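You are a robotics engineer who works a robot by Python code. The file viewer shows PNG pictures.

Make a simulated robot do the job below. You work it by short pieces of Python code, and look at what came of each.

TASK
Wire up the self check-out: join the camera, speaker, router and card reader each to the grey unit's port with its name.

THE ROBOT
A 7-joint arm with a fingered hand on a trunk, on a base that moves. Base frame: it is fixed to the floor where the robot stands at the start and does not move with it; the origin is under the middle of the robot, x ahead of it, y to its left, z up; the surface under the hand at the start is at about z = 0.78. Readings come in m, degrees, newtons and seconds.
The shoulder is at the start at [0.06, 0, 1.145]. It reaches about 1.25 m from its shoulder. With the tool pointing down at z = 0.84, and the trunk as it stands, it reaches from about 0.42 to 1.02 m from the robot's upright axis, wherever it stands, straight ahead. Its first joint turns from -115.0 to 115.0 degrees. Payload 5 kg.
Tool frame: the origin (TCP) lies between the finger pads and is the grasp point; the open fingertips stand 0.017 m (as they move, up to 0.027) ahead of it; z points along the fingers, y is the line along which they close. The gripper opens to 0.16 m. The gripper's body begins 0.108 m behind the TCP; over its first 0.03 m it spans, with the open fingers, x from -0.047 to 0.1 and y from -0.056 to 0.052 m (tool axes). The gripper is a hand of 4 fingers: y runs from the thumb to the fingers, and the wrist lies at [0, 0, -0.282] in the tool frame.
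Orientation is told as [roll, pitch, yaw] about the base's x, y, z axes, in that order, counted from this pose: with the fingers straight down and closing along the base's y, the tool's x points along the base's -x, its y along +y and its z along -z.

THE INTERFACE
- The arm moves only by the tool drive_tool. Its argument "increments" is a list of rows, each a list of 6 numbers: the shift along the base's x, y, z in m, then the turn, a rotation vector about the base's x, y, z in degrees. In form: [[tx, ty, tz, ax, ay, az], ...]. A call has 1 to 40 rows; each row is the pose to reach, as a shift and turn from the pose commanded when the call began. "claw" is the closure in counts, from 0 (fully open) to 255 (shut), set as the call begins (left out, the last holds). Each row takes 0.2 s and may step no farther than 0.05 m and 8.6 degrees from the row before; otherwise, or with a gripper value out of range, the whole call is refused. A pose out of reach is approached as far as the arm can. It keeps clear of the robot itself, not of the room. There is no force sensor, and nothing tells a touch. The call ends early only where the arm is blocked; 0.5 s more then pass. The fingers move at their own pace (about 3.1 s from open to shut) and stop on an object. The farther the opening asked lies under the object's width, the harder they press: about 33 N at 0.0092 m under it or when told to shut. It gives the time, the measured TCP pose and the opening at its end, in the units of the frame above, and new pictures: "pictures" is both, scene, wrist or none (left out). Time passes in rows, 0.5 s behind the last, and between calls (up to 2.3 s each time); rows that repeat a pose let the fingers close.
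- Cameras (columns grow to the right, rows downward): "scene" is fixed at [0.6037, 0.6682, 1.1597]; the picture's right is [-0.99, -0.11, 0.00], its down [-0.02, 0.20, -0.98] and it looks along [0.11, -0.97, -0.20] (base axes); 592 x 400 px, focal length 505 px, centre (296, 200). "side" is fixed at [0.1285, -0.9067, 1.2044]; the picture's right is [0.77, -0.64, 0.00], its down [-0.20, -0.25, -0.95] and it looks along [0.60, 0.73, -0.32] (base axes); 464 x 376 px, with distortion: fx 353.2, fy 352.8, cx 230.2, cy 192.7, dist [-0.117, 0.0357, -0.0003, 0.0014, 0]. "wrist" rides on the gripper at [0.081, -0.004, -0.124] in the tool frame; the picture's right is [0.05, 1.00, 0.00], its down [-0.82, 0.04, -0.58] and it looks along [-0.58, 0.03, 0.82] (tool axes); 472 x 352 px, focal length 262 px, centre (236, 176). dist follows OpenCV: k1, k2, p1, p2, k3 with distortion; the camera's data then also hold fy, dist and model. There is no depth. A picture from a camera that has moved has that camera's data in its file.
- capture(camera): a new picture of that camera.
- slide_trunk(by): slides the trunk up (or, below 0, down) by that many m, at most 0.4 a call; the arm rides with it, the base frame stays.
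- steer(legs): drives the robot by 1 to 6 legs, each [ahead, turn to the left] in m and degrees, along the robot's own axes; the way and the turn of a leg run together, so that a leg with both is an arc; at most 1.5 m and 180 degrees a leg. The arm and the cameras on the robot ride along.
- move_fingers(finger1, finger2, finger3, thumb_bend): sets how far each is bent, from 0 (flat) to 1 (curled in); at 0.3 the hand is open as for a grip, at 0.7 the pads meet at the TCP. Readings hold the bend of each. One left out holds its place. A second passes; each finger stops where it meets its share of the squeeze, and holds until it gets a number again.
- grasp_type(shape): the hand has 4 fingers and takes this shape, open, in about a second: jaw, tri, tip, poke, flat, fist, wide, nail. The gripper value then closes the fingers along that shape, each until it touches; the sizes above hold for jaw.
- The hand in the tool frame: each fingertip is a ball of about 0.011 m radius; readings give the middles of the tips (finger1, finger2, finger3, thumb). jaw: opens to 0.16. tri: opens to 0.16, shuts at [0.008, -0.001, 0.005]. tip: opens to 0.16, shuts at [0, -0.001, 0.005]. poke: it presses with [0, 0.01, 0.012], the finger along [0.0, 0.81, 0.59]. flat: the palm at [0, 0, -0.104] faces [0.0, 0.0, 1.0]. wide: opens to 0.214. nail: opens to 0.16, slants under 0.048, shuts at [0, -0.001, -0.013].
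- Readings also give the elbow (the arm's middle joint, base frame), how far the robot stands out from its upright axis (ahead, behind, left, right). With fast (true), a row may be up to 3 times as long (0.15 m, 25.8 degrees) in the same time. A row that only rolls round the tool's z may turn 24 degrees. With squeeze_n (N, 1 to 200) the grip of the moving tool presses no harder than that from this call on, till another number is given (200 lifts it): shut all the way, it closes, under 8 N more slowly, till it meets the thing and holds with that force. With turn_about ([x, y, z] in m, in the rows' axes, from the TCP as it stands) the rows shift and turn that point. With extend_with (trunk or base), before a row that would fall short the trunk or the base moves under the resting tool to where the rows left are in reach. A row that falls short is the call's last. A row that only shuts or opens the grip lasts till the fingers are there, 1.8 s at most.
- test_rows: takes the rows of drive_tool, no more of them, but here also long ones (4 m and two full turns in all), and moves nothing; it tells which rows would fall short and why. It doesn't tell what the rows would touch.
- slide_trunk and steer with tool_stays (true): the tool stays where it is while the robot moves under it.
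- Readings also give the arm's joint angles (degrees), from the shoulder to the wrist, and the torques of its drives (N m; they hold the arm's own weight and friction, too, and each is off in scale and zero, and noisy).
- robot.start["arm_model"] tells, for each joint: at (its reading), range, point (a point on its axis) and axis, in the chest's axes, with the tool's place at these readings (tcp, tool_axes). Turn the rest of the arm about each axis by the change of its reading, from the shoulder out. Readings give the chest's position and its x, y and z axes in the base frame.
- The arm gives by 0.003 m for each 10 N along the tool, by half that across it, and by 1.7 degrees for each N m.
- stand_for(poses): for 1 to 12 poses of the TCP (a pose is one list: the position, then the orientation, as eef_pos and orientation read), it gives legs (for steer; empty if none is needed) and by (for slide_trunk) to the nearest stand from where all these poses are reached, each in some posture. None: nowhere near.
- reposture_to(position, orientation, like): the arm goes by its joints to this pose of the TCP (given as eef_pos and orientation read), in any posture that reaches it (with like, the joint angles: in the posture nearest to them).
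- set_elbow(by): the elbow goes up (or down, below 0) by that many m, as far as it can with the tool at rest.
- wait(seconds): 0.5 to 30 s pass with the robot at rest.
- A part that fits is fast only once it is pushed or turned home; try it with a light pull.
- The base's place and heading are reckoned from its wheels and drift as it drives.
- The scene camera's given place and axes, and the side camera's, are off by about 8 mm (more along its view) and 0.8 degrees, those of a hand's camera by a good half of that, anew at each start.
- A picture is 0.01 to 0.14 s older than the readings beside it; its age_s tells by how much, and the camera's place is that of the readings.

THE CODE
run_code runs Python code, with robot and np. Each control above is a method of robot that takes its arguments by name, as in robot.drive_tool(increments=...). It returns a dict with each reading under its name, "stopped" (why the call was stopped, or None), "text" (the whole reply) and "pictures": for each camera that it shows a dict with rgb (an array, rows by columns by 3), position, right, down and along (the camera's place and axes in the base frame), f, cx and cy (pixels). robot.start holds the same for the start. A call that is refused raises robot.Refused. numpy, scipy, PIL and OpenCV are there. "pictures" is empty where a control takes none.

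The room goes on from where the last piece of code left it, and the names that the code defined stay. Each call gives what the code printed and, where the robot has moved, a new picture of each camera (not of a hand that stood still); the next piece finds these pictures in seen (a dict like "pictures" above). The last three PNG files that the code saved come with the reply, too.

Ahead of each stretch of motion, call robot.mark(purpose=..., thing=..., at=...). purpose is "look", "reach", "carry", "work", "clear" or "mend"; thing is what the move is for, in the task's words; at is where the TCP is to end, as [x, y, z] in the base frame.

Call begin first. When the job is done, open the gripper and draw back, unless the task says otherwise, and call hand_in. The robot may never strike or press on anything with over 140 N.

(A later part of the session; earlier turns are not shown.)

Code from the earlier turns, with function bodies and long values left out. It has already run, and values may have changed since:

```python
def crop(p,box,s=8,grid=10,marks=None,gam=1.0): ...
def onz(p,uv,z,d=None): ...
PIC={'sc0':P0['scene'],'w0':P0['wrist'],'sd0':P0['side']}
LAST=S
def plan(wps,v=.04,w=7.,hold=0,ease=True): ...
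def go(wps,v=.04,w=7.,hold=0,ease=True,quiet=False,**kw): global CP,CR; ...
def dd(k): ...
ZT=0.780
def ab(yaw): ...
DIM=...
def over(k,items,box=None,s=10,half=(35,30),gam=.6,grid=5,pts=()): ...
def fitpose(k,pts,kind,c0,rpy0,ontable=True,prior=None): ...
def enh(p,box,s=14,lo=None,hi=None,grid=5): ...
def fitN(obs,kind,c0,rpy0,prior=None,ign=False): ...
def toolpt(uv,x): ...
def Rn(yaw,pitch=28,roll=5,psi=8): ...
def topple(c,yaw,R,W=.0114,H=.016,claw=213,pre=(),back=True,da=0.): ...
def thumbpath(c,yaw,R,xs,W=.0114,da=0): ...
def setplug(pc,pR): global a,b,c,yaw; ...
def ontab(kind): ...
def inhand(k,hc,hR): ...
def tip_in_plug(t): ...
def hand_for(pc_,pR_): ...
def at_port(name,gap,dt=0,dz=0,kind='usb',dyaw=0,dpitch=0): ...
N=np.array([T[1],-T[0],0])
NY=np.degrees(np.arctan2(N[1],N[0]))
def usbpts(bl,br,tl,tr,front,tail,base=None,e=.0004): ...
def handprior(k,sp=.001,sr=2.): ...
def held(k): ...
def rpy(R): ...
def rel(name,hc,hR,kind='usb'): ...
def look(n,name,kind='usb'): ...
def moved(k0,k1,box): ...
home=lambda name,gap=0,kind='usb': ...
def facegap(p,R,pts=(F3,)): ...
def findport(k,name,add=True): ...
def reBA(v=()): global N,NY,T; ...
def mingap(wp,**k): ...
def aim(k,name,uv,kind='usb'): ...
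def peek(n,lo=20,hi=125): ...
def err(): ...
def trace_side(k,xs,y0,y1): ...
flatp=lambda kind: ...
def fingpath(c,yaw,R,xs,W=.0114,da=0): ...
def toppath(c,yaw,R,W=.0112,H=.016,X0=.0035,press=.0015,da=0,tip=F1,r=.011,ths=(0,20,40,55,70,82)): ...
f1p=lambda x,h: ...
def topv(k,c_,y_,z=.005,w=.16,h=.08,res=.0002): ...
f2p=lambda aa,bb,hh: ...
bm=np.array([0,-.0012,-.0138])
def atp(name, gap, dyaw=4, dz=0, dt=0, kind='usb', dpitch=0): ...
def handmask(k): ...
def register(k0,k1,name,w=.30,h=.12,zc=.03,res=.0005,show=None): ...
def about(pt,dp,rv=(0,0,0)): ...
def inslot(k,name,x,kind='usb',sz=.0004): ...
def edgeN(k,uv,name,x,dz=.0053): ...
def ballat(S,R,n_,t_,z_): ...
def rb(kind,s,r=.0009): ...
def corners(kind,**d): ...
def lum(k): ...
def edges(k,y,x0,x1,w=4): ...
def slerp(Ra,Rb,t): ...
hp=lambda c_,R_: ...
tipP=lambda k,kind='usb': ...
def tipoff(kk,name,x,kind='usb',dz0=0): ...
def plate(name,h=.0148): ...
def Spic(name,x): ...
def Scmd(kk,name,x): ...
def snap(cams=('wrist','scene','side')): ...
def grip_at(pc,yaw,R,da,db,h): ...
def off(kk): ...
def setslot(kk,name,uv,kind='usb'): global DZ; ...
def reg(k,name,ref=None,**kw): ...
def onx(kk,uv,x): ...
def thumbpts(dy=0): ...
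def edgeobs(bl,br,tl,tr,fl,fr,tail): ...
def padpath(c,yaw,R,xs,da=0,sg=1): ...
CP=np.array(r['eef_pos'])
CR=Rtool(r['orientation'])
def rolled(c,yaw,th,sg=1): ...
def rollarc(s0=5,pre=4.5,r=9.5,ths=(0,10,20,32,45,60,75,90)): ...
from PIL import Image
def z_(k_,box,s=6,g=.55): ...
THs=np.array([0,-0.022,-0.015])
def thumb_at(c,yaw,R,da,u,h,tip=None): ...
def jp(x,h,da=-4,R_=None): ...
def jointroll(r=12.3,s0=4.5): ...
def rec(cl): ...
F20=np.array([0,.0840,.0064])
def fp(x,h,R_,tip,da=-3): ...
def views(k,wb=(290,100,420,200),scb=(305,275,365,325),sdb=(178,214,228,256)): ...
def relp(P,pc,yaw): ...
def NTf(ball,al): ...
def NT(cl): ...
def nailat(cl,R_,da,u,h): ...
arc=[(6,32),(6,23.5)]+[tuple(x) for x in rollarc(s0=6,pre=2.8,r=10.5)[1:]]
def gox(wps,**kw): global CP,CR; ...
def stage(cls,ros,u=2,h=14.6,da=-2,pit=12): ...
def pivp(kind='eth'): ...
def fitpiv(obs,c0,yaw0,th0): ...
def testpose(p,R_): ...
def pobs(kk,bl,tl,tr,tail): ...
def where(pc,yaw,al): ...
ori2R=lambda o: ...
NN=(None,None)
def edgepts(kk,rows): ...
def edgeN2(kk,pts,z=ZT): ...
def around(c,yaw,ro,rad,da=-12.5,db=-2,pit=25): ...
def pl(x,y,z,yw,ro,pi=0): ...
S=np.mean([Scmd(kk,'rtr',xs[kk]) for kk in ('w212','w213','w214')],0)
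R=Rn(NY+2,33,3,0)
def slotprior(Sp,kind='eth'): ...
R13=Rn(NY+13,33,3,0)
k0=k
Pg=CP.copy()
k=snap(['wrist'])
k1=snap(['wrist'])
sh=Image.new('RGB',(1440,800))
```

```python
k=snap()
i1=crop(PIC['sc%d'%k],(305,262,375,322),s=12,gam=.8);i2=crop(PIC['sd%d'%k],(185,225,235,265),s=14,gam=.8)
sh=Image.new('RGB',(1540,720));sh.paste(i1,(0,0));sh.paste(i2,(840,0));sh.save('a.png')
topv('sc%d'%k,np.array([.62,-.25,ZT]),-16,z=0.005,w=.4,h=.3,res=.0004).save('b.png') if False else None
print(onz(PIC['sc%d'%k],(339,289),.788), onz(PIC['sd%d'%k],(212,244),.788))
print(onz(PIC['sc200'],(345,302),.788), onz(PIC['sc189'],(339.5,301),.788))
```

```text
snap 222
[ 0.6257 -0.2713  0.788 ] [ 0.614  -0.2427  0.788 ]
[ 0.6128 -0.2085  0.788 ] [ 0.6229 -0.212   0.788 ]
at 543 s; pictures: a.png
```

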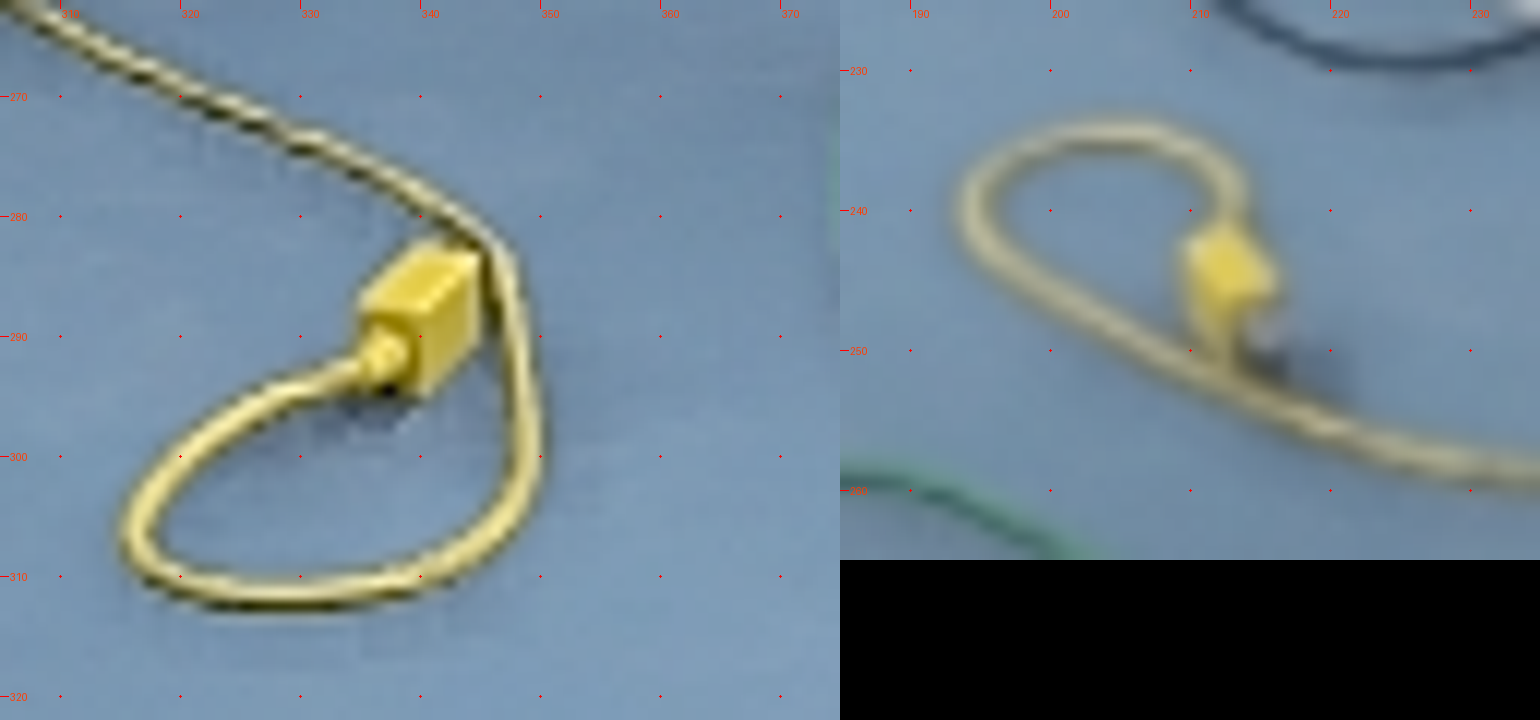

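```python
robot.mark(purpose='clear',thing='yellow plug in the ROUTER box',at=[float(x) for x in ballat(S,R13,-58,0,32)[0]])
go([(CP+N*.0015,CR)],claw=208,hold=1,quiet=True)
go([ballat(S,R13,-38,-1.5,8),ballat(S,R13,-58,0,36)],v=.012,quiet=True)
k=snap(['wrist']); crop(PIC['w%d'%k],(190,100,290,190),s=10,grid=5,gam=.8).save('a.png')
c=np.array([.620,-.238,.788]); yaw=-107.; a,b=ab(yaw); R1=Rn(yaw,12,1,0)
ph=fp(6,46,R1,F20)
wps=[(np.array([.71,-.42,.89]),Rn(-30,26,3,0)),(np.array([.60,-.28,.88]),Rn(-80,17,2,0)),(ph,R1)]
rows=plan(wps,.035,7,0,True); print(len(rows)); print(robot.test_rows(increments=rows)['text'])
```

```text
snap 223
17
every row is in reach
fingertips at the last pose, as now bent (base frame): [[0.669, -0.216, 0.841], [0.566, -0.216, 0.842], [0.652, -0.272, 0.853], [0.514, -0.199, 0.844]]
at 545 s; pictures: scene, wrist, side, a.png
```

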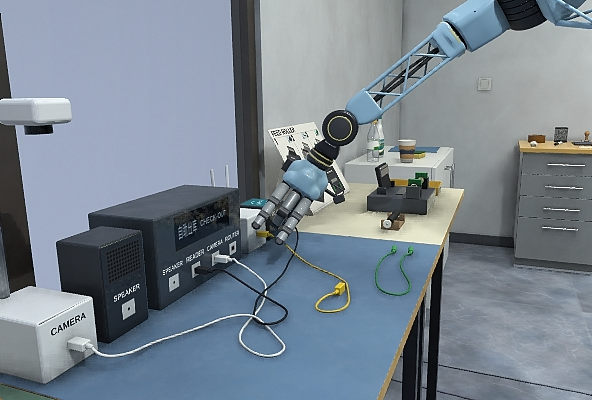

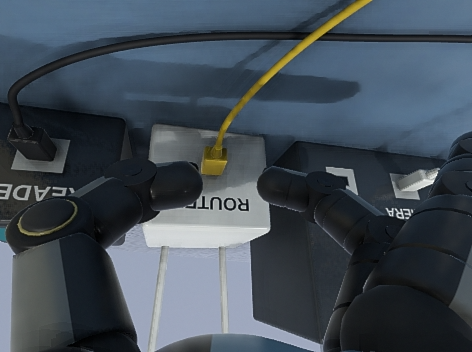

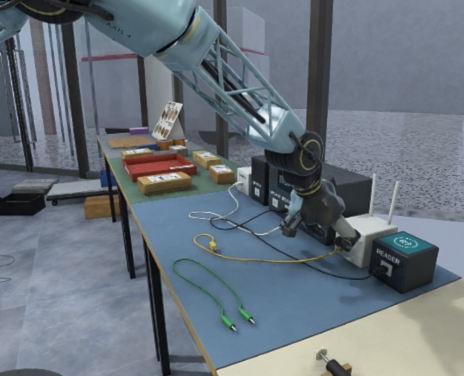

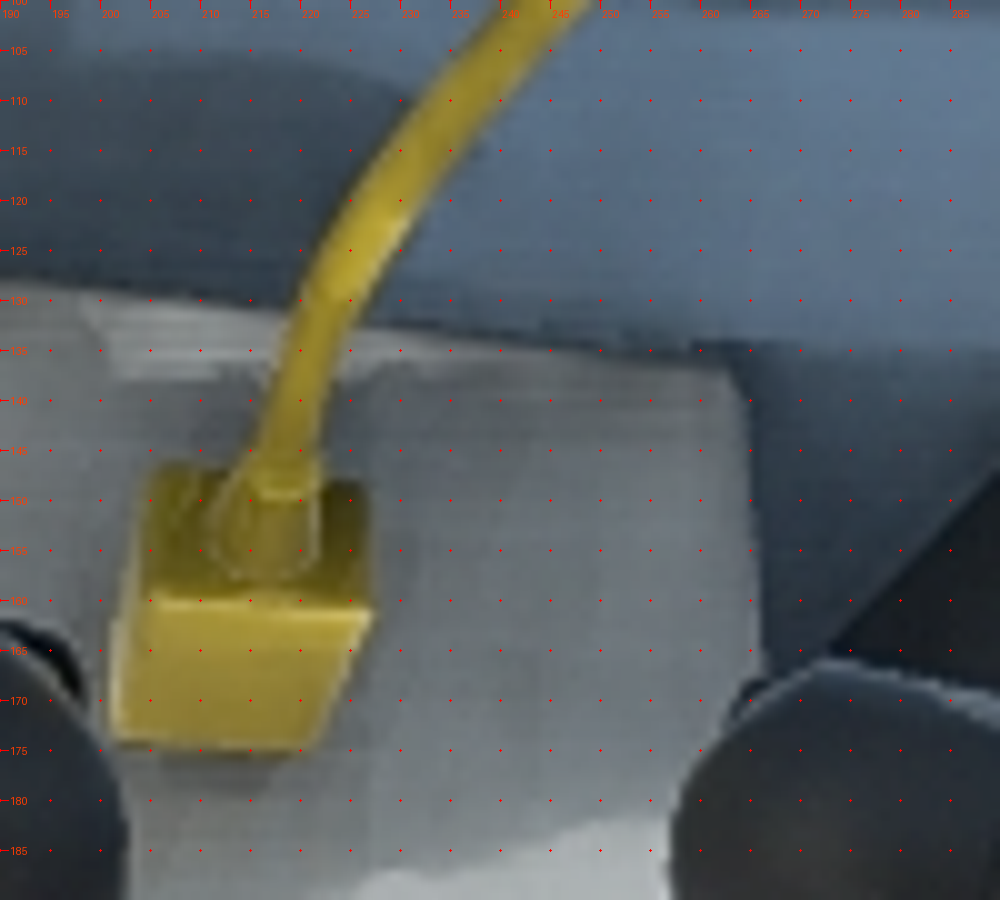

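```python
robot.mark(purpose='reach',thing='second yellow router cable plug',at=[float(x) for x in fp(6,24,R1,F20)])
go(wps,v=.035,w=7,claw=20,hold=1)
k=snap(); views(k,wb=(280,70,420,200),scb=(305,262,375,312),sdb=(185,222,235,262))
```

```text
{'t': 549.6, 'stopped': None, 'eef_pos': [0.5402, -0.211, 0.8303], 'orientation': [0.9, -12.3, -107.1], 'gripper_width': 0.147, 'bend': [0.01, 0.33, 0.01, 0.33], 'fingertips': [[0.03, 0.1243, -0.0143], [-0.0002, 0.0848, 0.0063], [-0.0291, 0.1255, -0.015], [0.0, -0.086, 0.0041]], 'joint angles': [5.1, 48.3, -13.8, 122.9, -12.4, 9.5, 14.8], 'joint torques': [0.27, -39.17, -8.4, -5.81, -0.15, -0.44, -0.44]}
rows 18 err mm [-1.  -1.6 -0.5] deg [-0.25  0.2   0.09]
snap 224
at 550 s; pictures: scene, wrist, side, a.png, b.png
```

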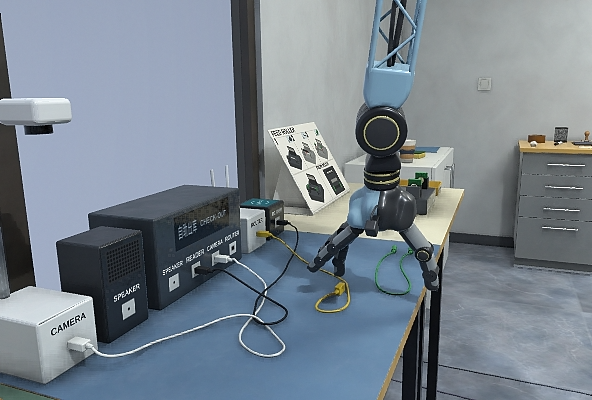

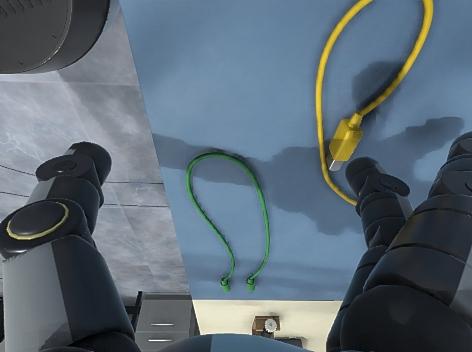

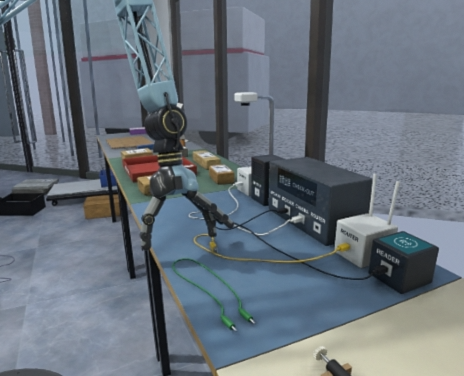

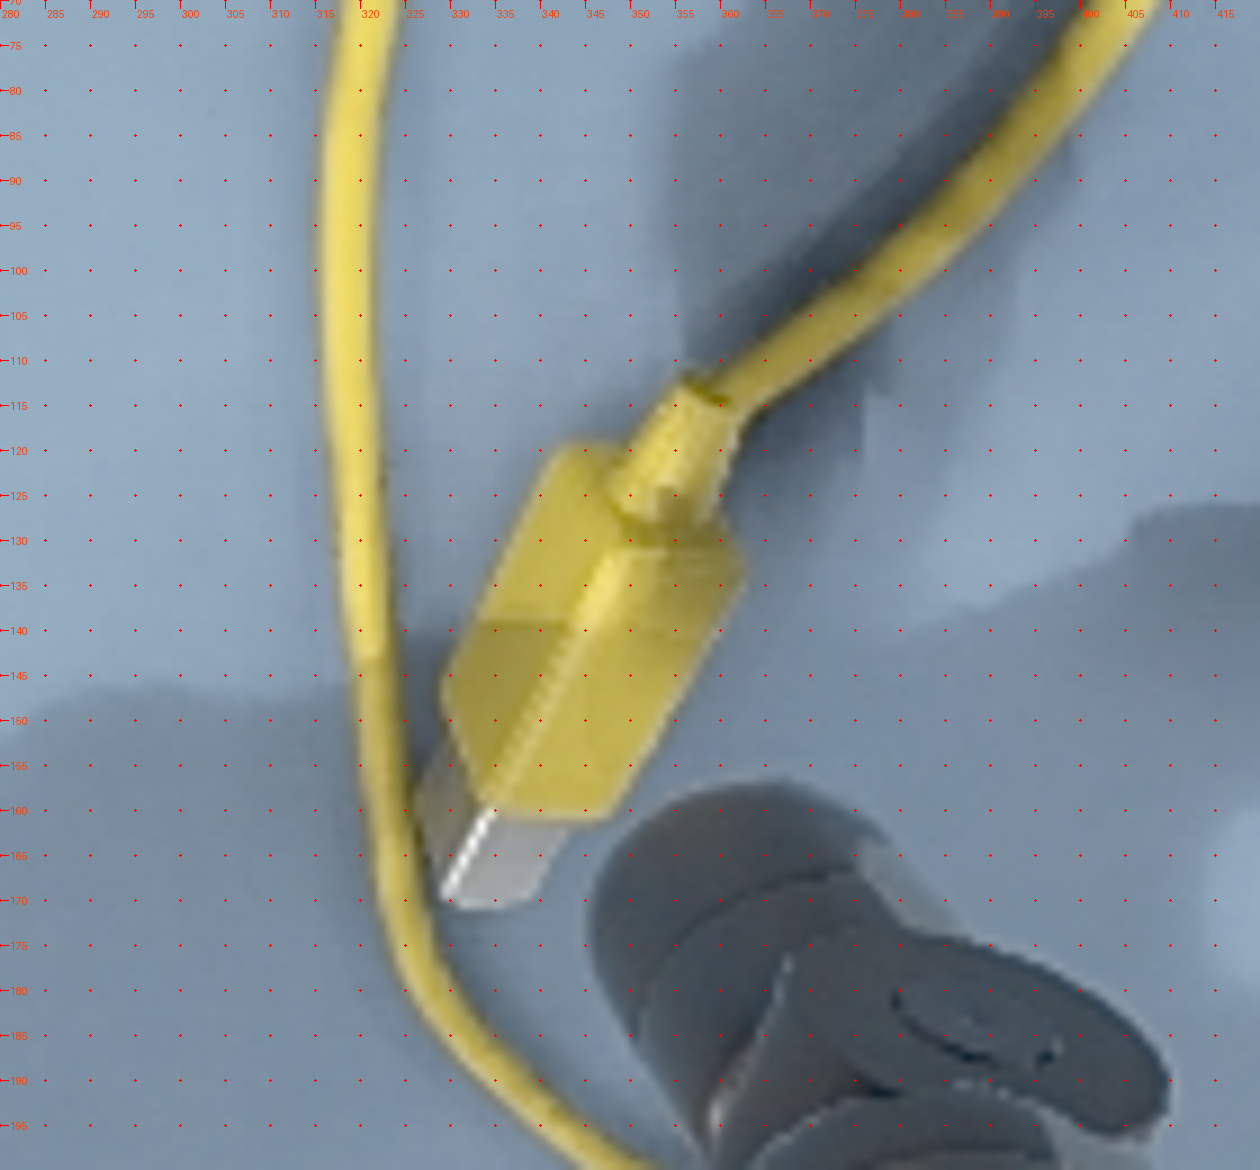

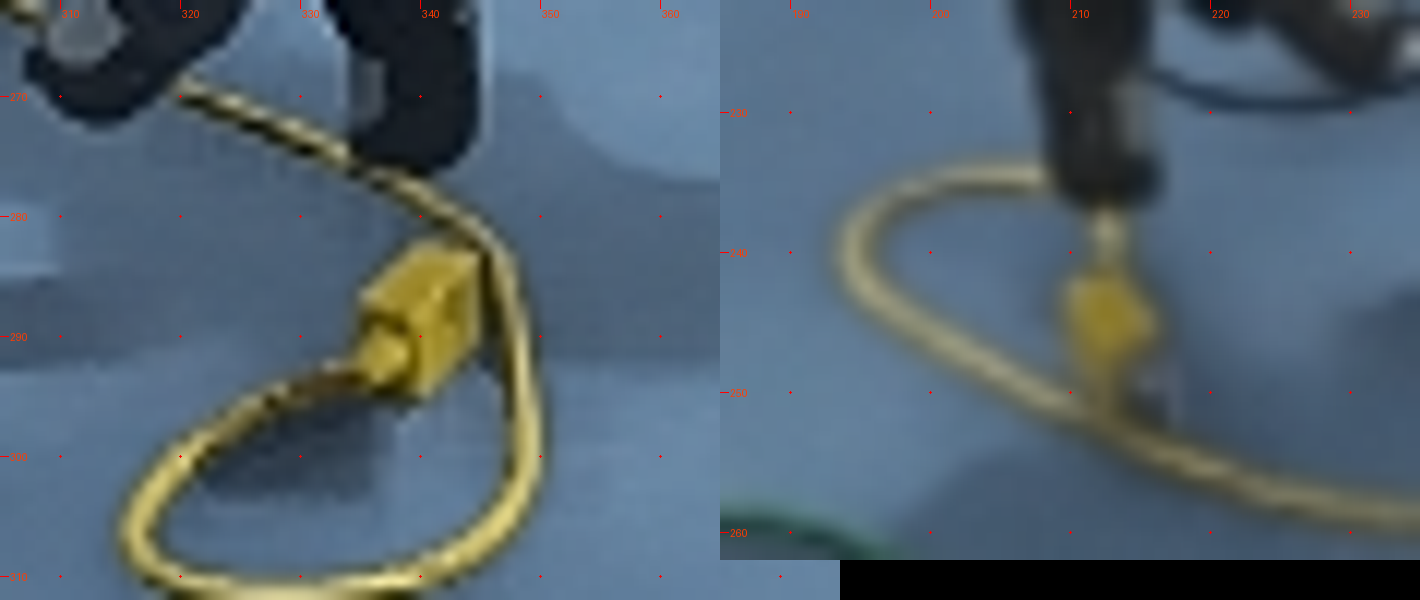

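```python
obs={'w224':edgeobs((342.7,119),NN,(347,130.7),(363.2,132),(333.5,160),(347.7,161.2),(358.5,114))}
obs['w224'][('p',0.0131,-0.0076,0.0056)]=(328.7,146.5)
Y1c,Y1R=fitN(obs,'eth',c,[-108,0,90],flatp('eth'))
c=Y1c.copy(); yaw=float(np.degrees(np.arctan2(Y1R[1,0],Y1R[0,0]))); a,b=ab(yaw)
for uv in [(318,95),(319,120),(321.5,147),(324,172),(335,188)]: print(relp(onz(PIC['w224'],uv,ZT+.0025,dd('w224')),c,yaw))
R1=Rn(yaw,12,3,0)
def fq(u,h,da=-3): return (thumb_at(c,yaw,R1,da,u,h,F20),R1)
robot.mark(purpose='work',thing='second yellow plug (move it clear of its cord)',at=[float(x) for x in fq(8,17.5)[0]])
go([fq(-20,33),fq(-20.5,21),fq(-16,17.5),fq(9,17.5),fq(8,22),fq(14,36),fq(22,38)],v=[.012,.008,.005,.008,.005,.01,.01],w=4,hold=1)
k=snap(); views(k,wb=(280,70,420,200),scb=(295,262,365,312),sdb=(185,222,235,262))
```

```text
[   0.6207   -0.2397    0.7884 -109.4828   -0.7727   91.9399] sd [0.2 0.3 0.3 0.6 0.6 0.8] [-2.1 -1.1  1.5  0.8  1.3  1.4  0.5 -0.6 -0.8 -0.5 -0.9 -0.3  0.3  0.2 -0.   0.7 -1.7]
[-30.5 -29.1   2.5]
[-11.6 -22.1   2.5]
[ 12.7 -11.9   2.5]
[39.9 -0.3  2.5]
[59.6 17.   2.5]
{'t': 552.5, 'stopped': None, 'eef_pos': [0.5637, -0.2159, 0.8196], 'orientation': [3.0, -12.5, -110.1], 'gripper_width': 0.147, 'bend': [0.01, 0.33, 0.01, 0.33], 'fingertips': [[0.03, 0.1243, -0.0143], [0.0003, 0.0835, 0.007], [-0.0291, 0.1255, -0.015], [0.0, -0.086, 0.0041]], 'joint angles': [4.3, 50.2, -14.4, 120.4, -10.4, 8.9, 16.6], 'joint torques': [0.7, -39.77, -9.47, -7.01, -0.12, -0.54, -0.44]}
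rows 14 err mm [ 0.2 -1.1 -0.3] deg [-0.46  0.24  0.01]
snap 225
at 553 s; pictures: scene, wrist, side, a.png, b.png
```

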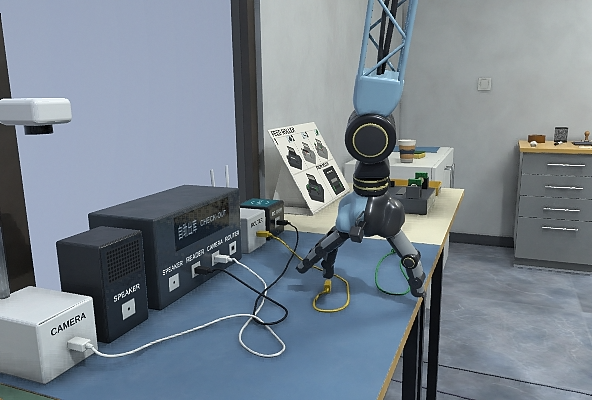

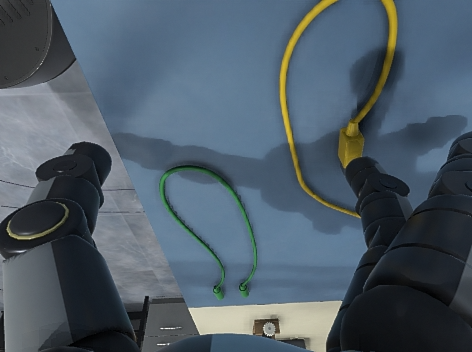

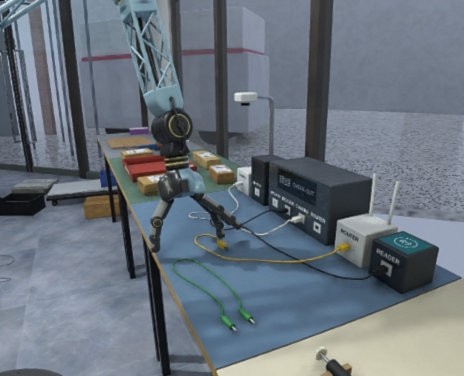

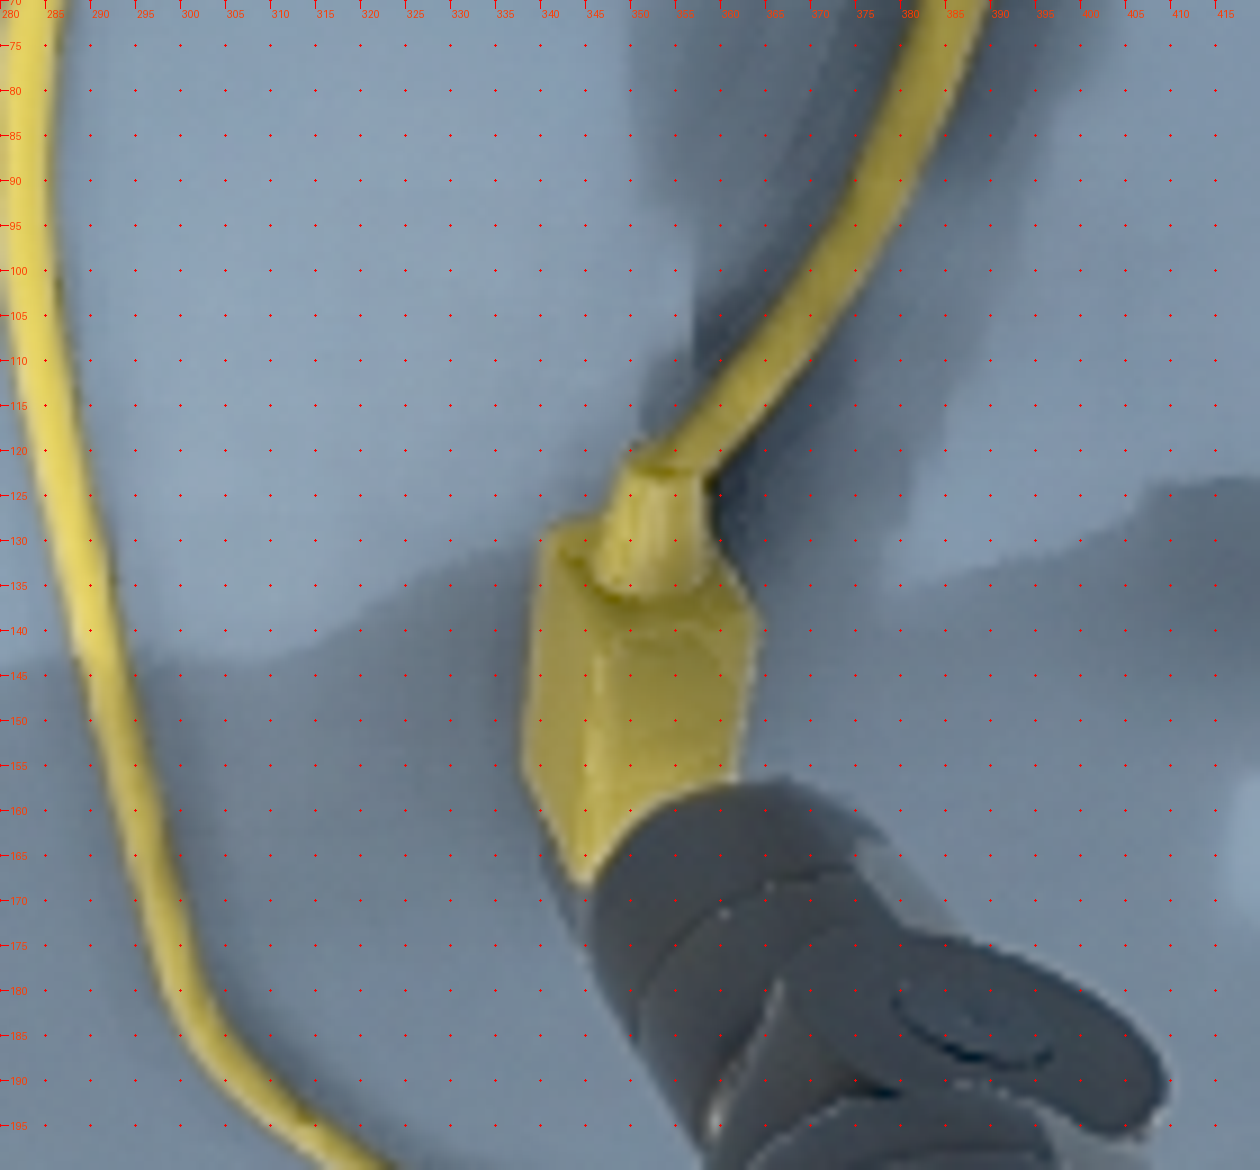

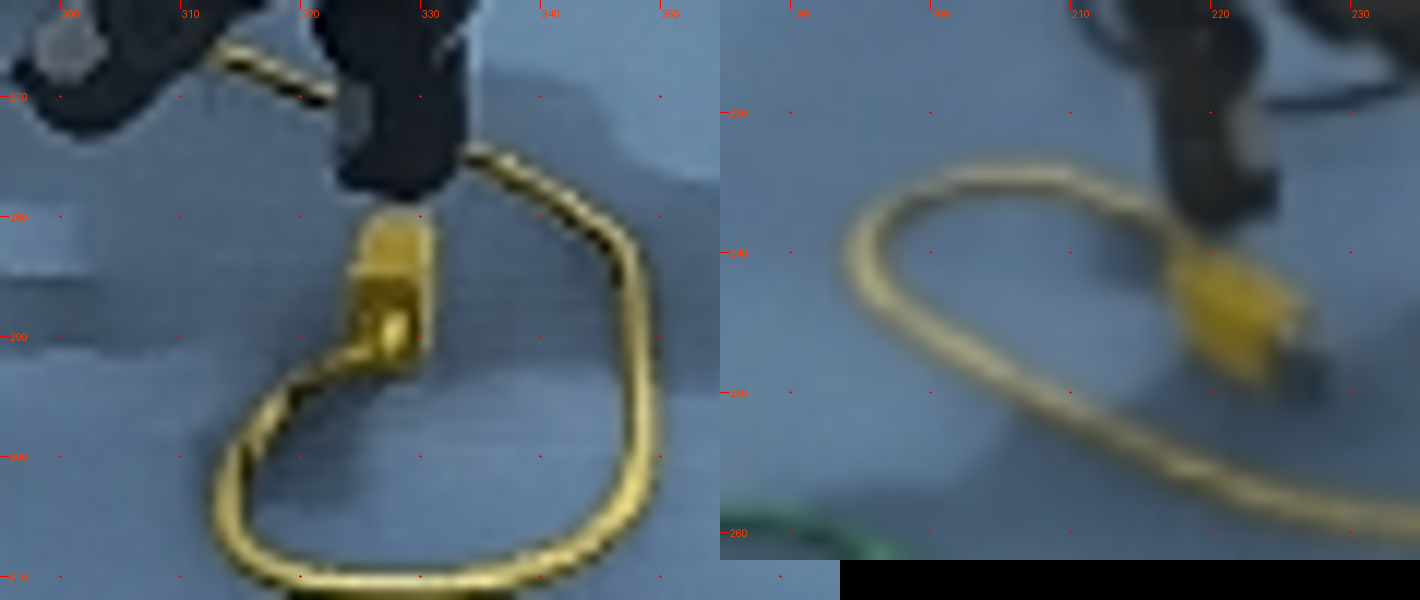

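```python
obs={'w225':edgeobs((340.2,128.7),NN,(346.3,141),(365,138.3),(344.3,168.8),NN,(353.7,122))}
obs['w225'][('p',0.0131,-0.0076,0.0056)]=(338,155.5)
Y1c,Y1R=fitN(obs,'eth',c+b*.025,[-92,0,90],flatp('eth'))
c=Y1c.copy(); yaw=float(np.degrees(np.arctan2(Y1R[1,0],Y1R[0,0]))); a,b=ab(yaw)
Rr=Rn(yaw,12,2.5,0); pc=c-b*.0136
robot.mark(purpose='work',thing='second yellow plug (turn it flat)',at=[float(x) for x in nailat(20,Rn(yaw,12,-4,0),-2,4,15.5)[0]])
wps=[(fp(6,33,Rr,F20),Rr)]+[(fp(x,h,Rr,F20),Rr) for x,h in arc[1:]]+[nailat(20,Rn(yaw,12,ro,0),da,u,h) for ro,da,u,h in [(0,-1,0,11.8),(-2,-1,2,13.5),(-4,-2,3.5,16)]]
go(wps,v=[.012,.004]+[.003]*7+[.006]*3,w=5,hold=1)
k=snap(); where(pc,yaw,4); views(k,wb=(300,90,420,200),scb=(300,262,370,312),sdb=(195,222,245,262))
```

```text
[  0.6439  -0.2498   0.7884 -94.2069  -1.382   90.8112] sd [0.2 0.4 0.3 0.6 0.6 0.8] [-0.2 -1.1  1.7  1.1 -0.5  0.4  0.2  0.2 -0.8 -0.2 -0.4 -0.5 -0.   1.2 -0.7]
{'t': 557.1, 'stopped': None, 'eef_pos': [0.5418, -0.2376, 0.8191], 'orientation': [-4.1, -12.2, -93.4], 'gripper_width': 0.1486, 'bend': [0.01, 0.33, 0.01, 0.33], 'fingertips': [[0.03, 0.1243, -0.0143], [-0.0006, 0.0851, 0.0078], [-0.0291, 0.1255, -0.015], [0.0, -0.086, 0.0041]], 'joint angles': [9.7, 50.0, -11.4, 119.8, -18.9, 12.5, 5.2], 'joint torques': [1.65, -39.47, -8.18, -6.72, 0.04, -0.33, -0.42]}
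rows 22 err mm [-0.1 -0.9 -0.3] deg [-0.23  0.02 -0.04]
snap 226
ball [-2.4 -4.8 25.7] nail [-0.1  4.2 14.6] thumb [  -3.9 -175.2   41.1] f1 [-36.9  35.4  38. ]
at 557 s; pictures: scene, wrist, side, a.png, b.png
```

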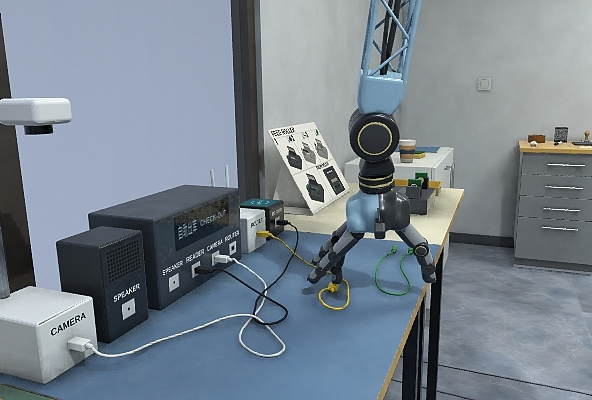

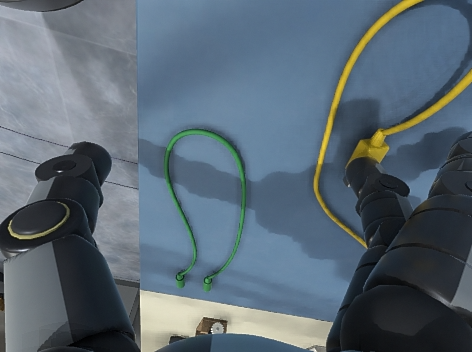

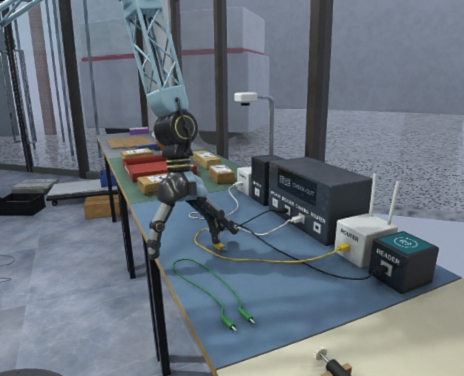

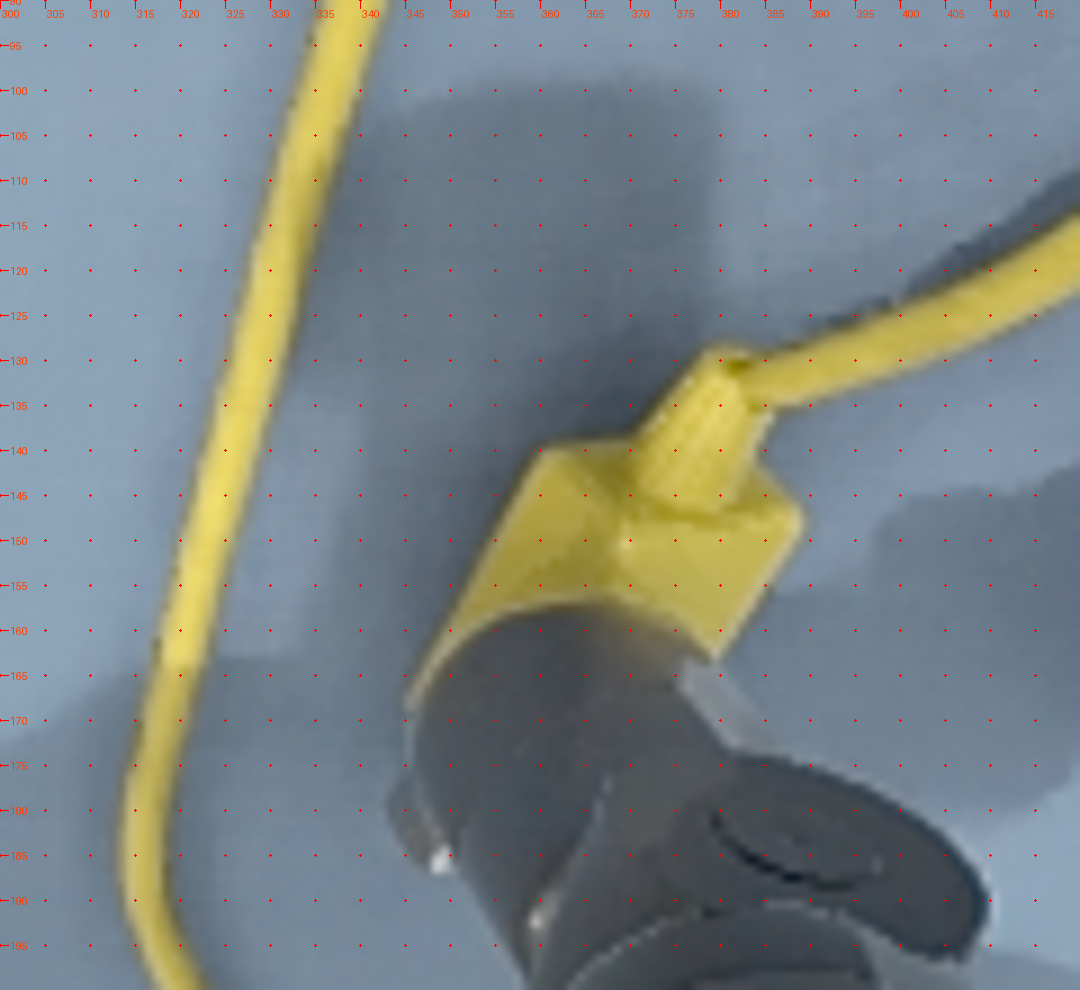

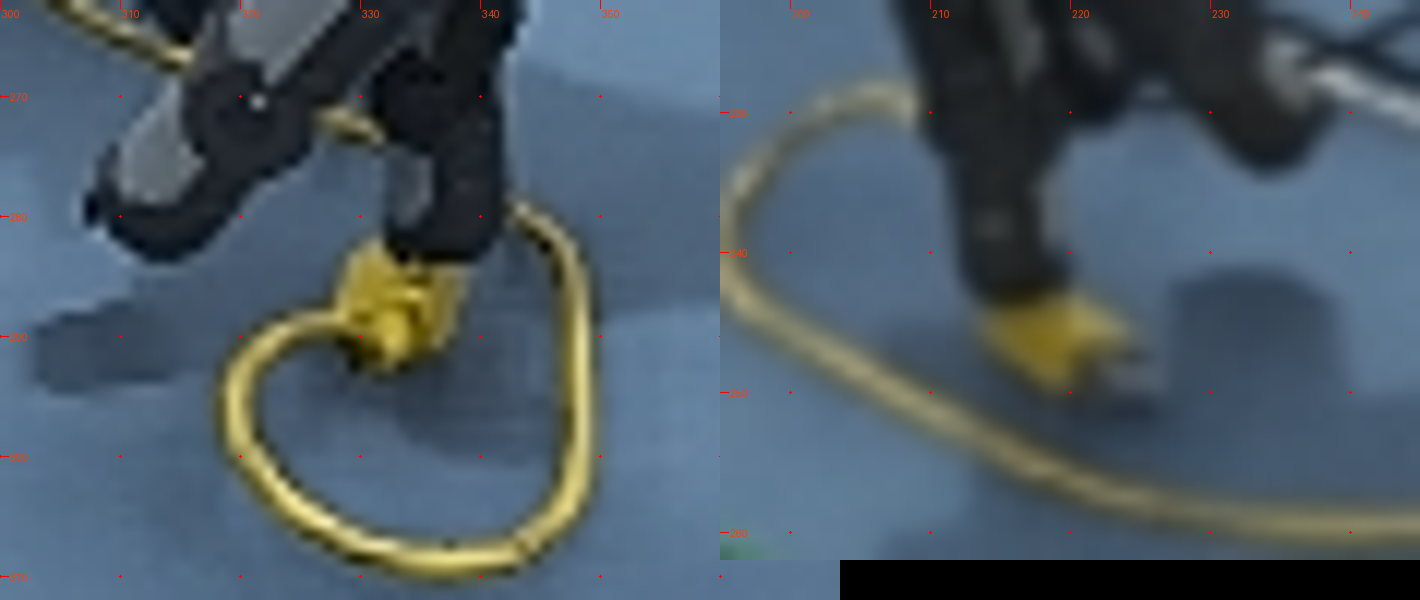

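```python
fl,yw,tb=fitpiv(pobs('w226',(360,139.8),(368.5,148.5),(389.7,146.3),(381.3,131.3)),pc,yaw,18); print(relp(fl,pc,yaw))
pc=fl.copy(); R6=Rn(yaw,12,-5.5,0)
robot.mark(purpose='reach',thing='second yellow plug',at=[float(x) for x in nailat(235,Rn(yaw,30,8,0),-6,10,8)[0]])
gox([nailat(40,R6,-2,4.0,15.2)],claw=40,squeeze_n=2)
for cl in (61,82):
    gox([nailat(cl,R6,-2,5.0,15.2)],claw=cl)
k=snap(); where(pc,yaw,25); views(k,wb=(280,100,410,200),scb=(300,262,370,312),sdb=(195,222,245,262))
```

```text
yaw,back [-94.2  17.6] flat centre [ 0.6311 -0.2476  0.7856] res [-0.2 -0.8  0.2  0.8  0.2  0.3 -0.3 -0.2]
[-1.3  0.6  5.6]
557.9 None err [-1.5 -0.5 -0.1] [-0.0008, 0.0799, 0.0056] [0.0003, -0.0829, 0.0045] 0.1388
558.7 None err [ 0.1  0.2 -0.5] [-0.0004, 0.0711, 0.0063] [0.0, -0.0773, 0.0046] 0.1287
559.6 None err [-0.1 -0.  -0.2] [-0.0003, 0.0665, 0.0063] [-0.0001, -0.0704, 0.0042] 0.1145
snap 227
ball [-4.5  2.1 29. ] nail [-1.7  6.1 15.3] thumb [  -5.2 -134.    44.1] f1 [-37.9  59.9  35.5]
at 560 s; pictures: scene, wrist, side, a.png, b.png
```

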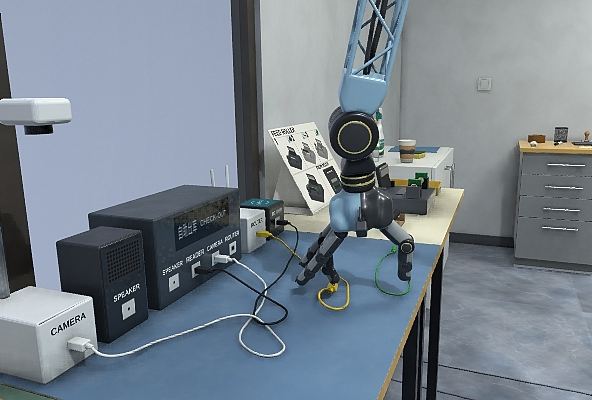

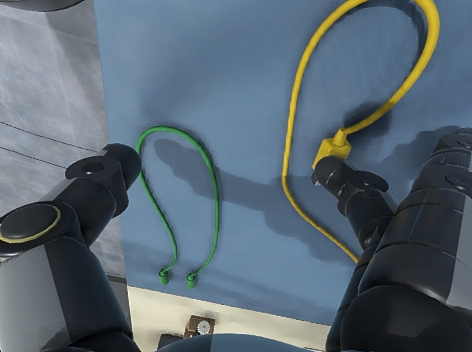

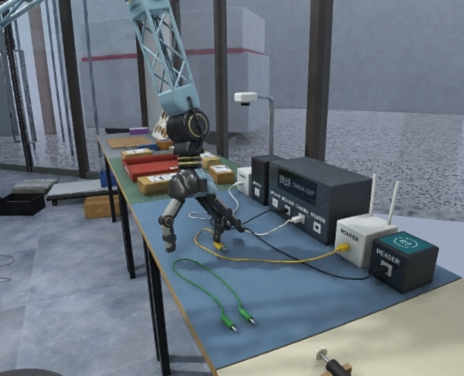

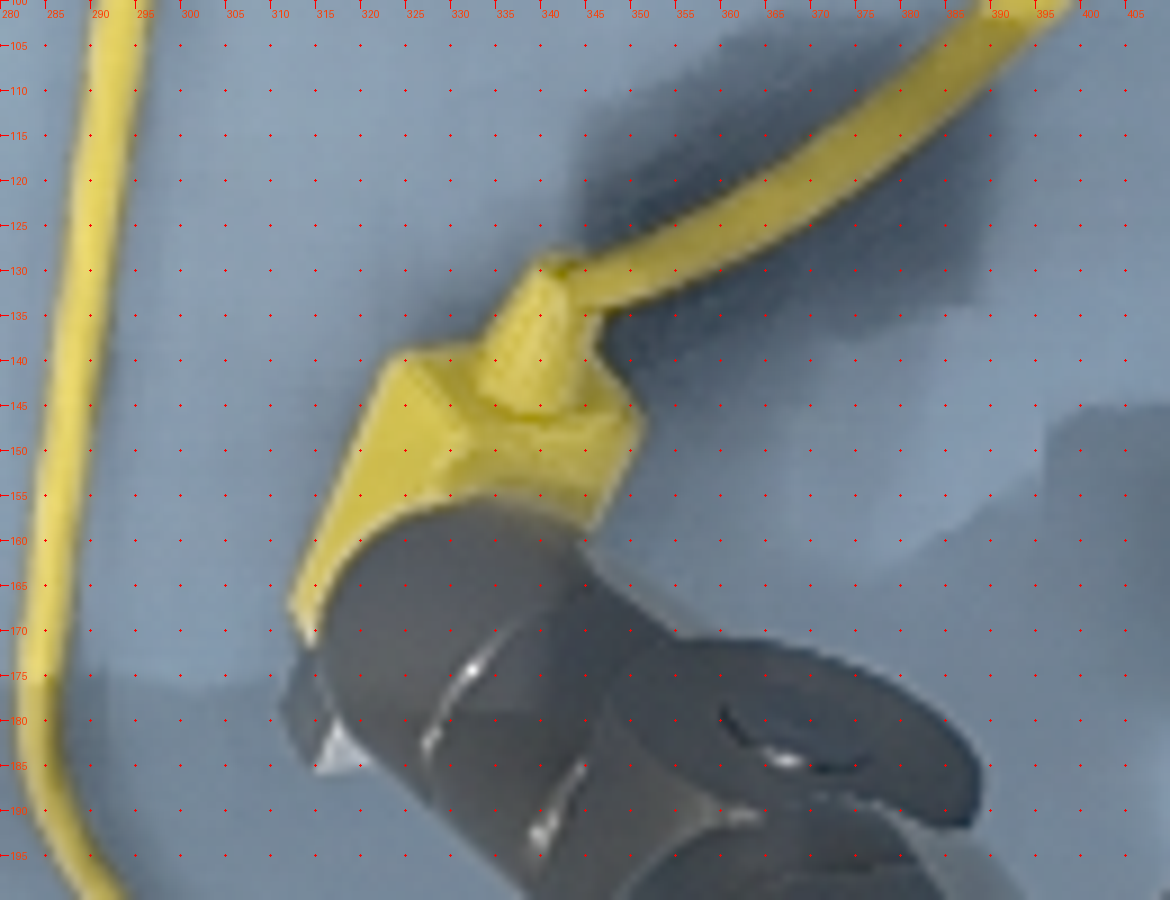

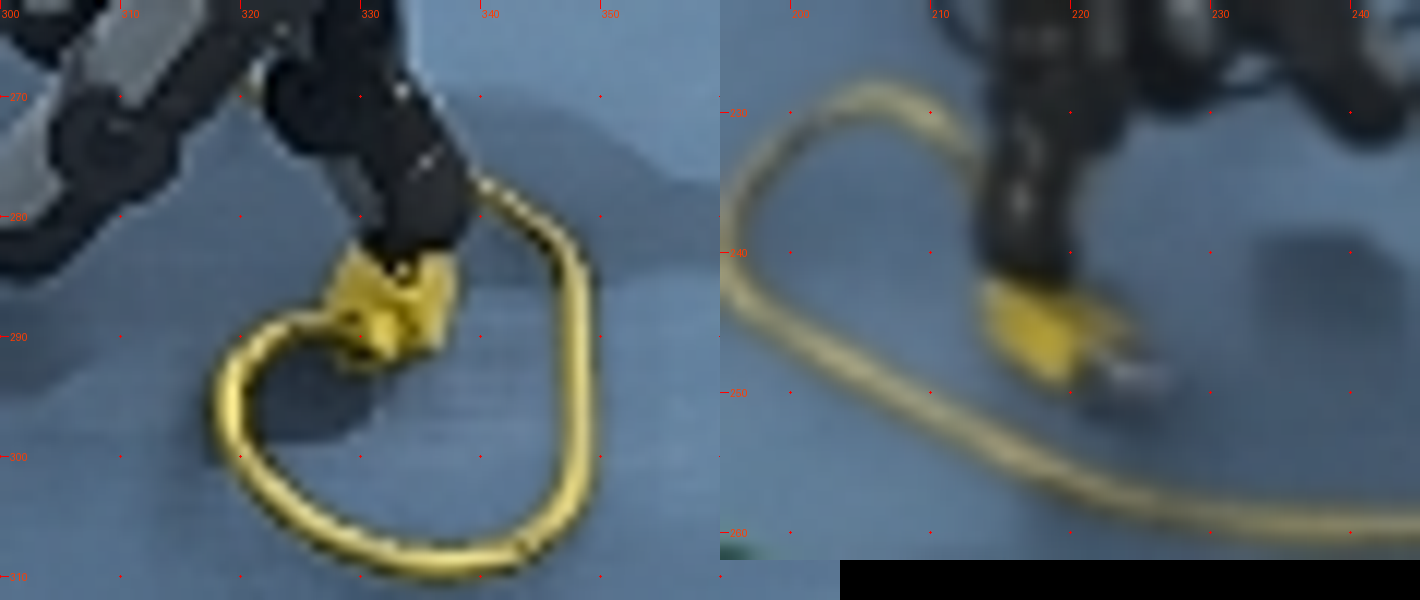

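```python
print(CP,pc,yaw,a,b)
print(DIM)
print({k:v for k,v in LAST.items() if k not in ('pictures','text')})
crop(PIC['w227'],(236,80,436,230),5).save('a.png')
```

```text
[ 0.5683 -0.2368  0.8216] [ 0.6311 -0.2476  0.7856] -94.20688539253767 [-0.0734 -0.9973  0.    ] [ 0.9973 -0.0734  0.    ]
{'usb': (0.027, 0.016, 0.0112, 0.0075, 0.012, 0.0045), 'eth': (0.027, 0.016, 0.0112, 0.0135, 0.0117, 0.008), 'jack': (0.028, 0.012, 0.012, 0.014, 0.0035, 0.0035)}
{'stopped': None, 't': 559.6, 'eef_pos': [0.5682, -0.2368, 0.8214], 'orientation': [-5.6, -11.9, -93.1], 'gripper_width': 0.1145, 'shape': 'nail', 'bend': [0.02, 0.42, 0.03, 0.4], 'fingertips': [[0.03, 0.1234, -0.0124], [-0.0003, 0.0665, 0.0063], [-0.0304, 0.1217, -0.0113], [-0.0001, -0.0704, 0.0042]], 'joint angles': [11.7, 50.7, -8.2, 115.3, -21.5, 18.3, 7.3], 'joint torques': [-0.44, -40.32, -7.47, -7.27, -0.01, -0.23, -0.36], 'elbow': [0.4643, -0.0876, 1.5298], "joints allow a turn about the tool's z of": [240.0, -220.0], 'trunk travel left (down, up)': [-0.6, 0.39], 'robot x, y, heading': [-0.0018, -0.0004, -0.1], 'stands out': [0.709, 0.31, 0.35, 0.35], 'chest position': [0.0004, -0.0001, 1.2467], 'chest axes': [[1.0, 0.0, 0.0], [0.0, 1.0, 0.0], [0.0, 0.0, 1.0]]}
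at 560 s; pictures: a.png
```

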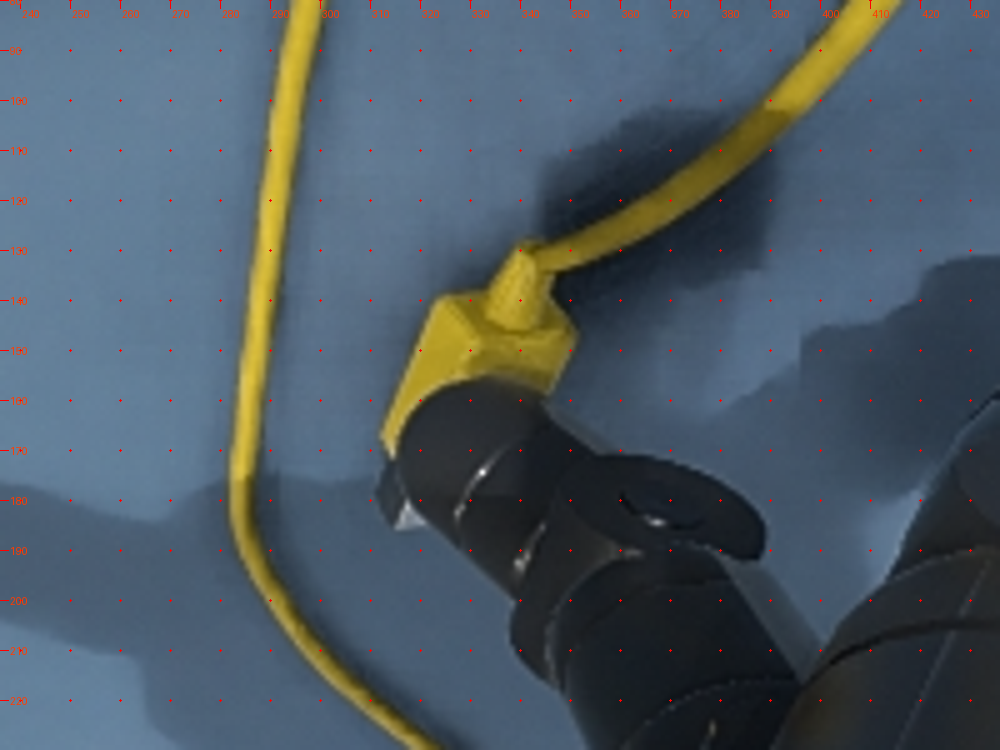

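```python
print(THs,bm)
r=fitpiv(pobs('w227',(323,139.3),(331,148),(351.7,145.7),(342.7,131)),pc,yaw,20)
Image.fromarray(PIC['w227']['rgb']).resize((944,704)).save('a.png')
Image.fromarray(PIC['sc227']['rgb']).resize((1184,800)).save('b.png')
Image.fromarray(PIC['sd227']['rgb']).resize((928,752)).save('c.png')
```

```text
[ 0.    -0.022 -0.015] [ 0.     -0.0012 -0.0138]
yaw,back [-95.9  22.2] flat centre [ 0.6322 -0.2482  0.7856] res [ 0.2 -0.7  0.1  0.8  0.   0.1 -0.3 -0.2]
at 560 s; pictures: a.png, b.png, c.png
```

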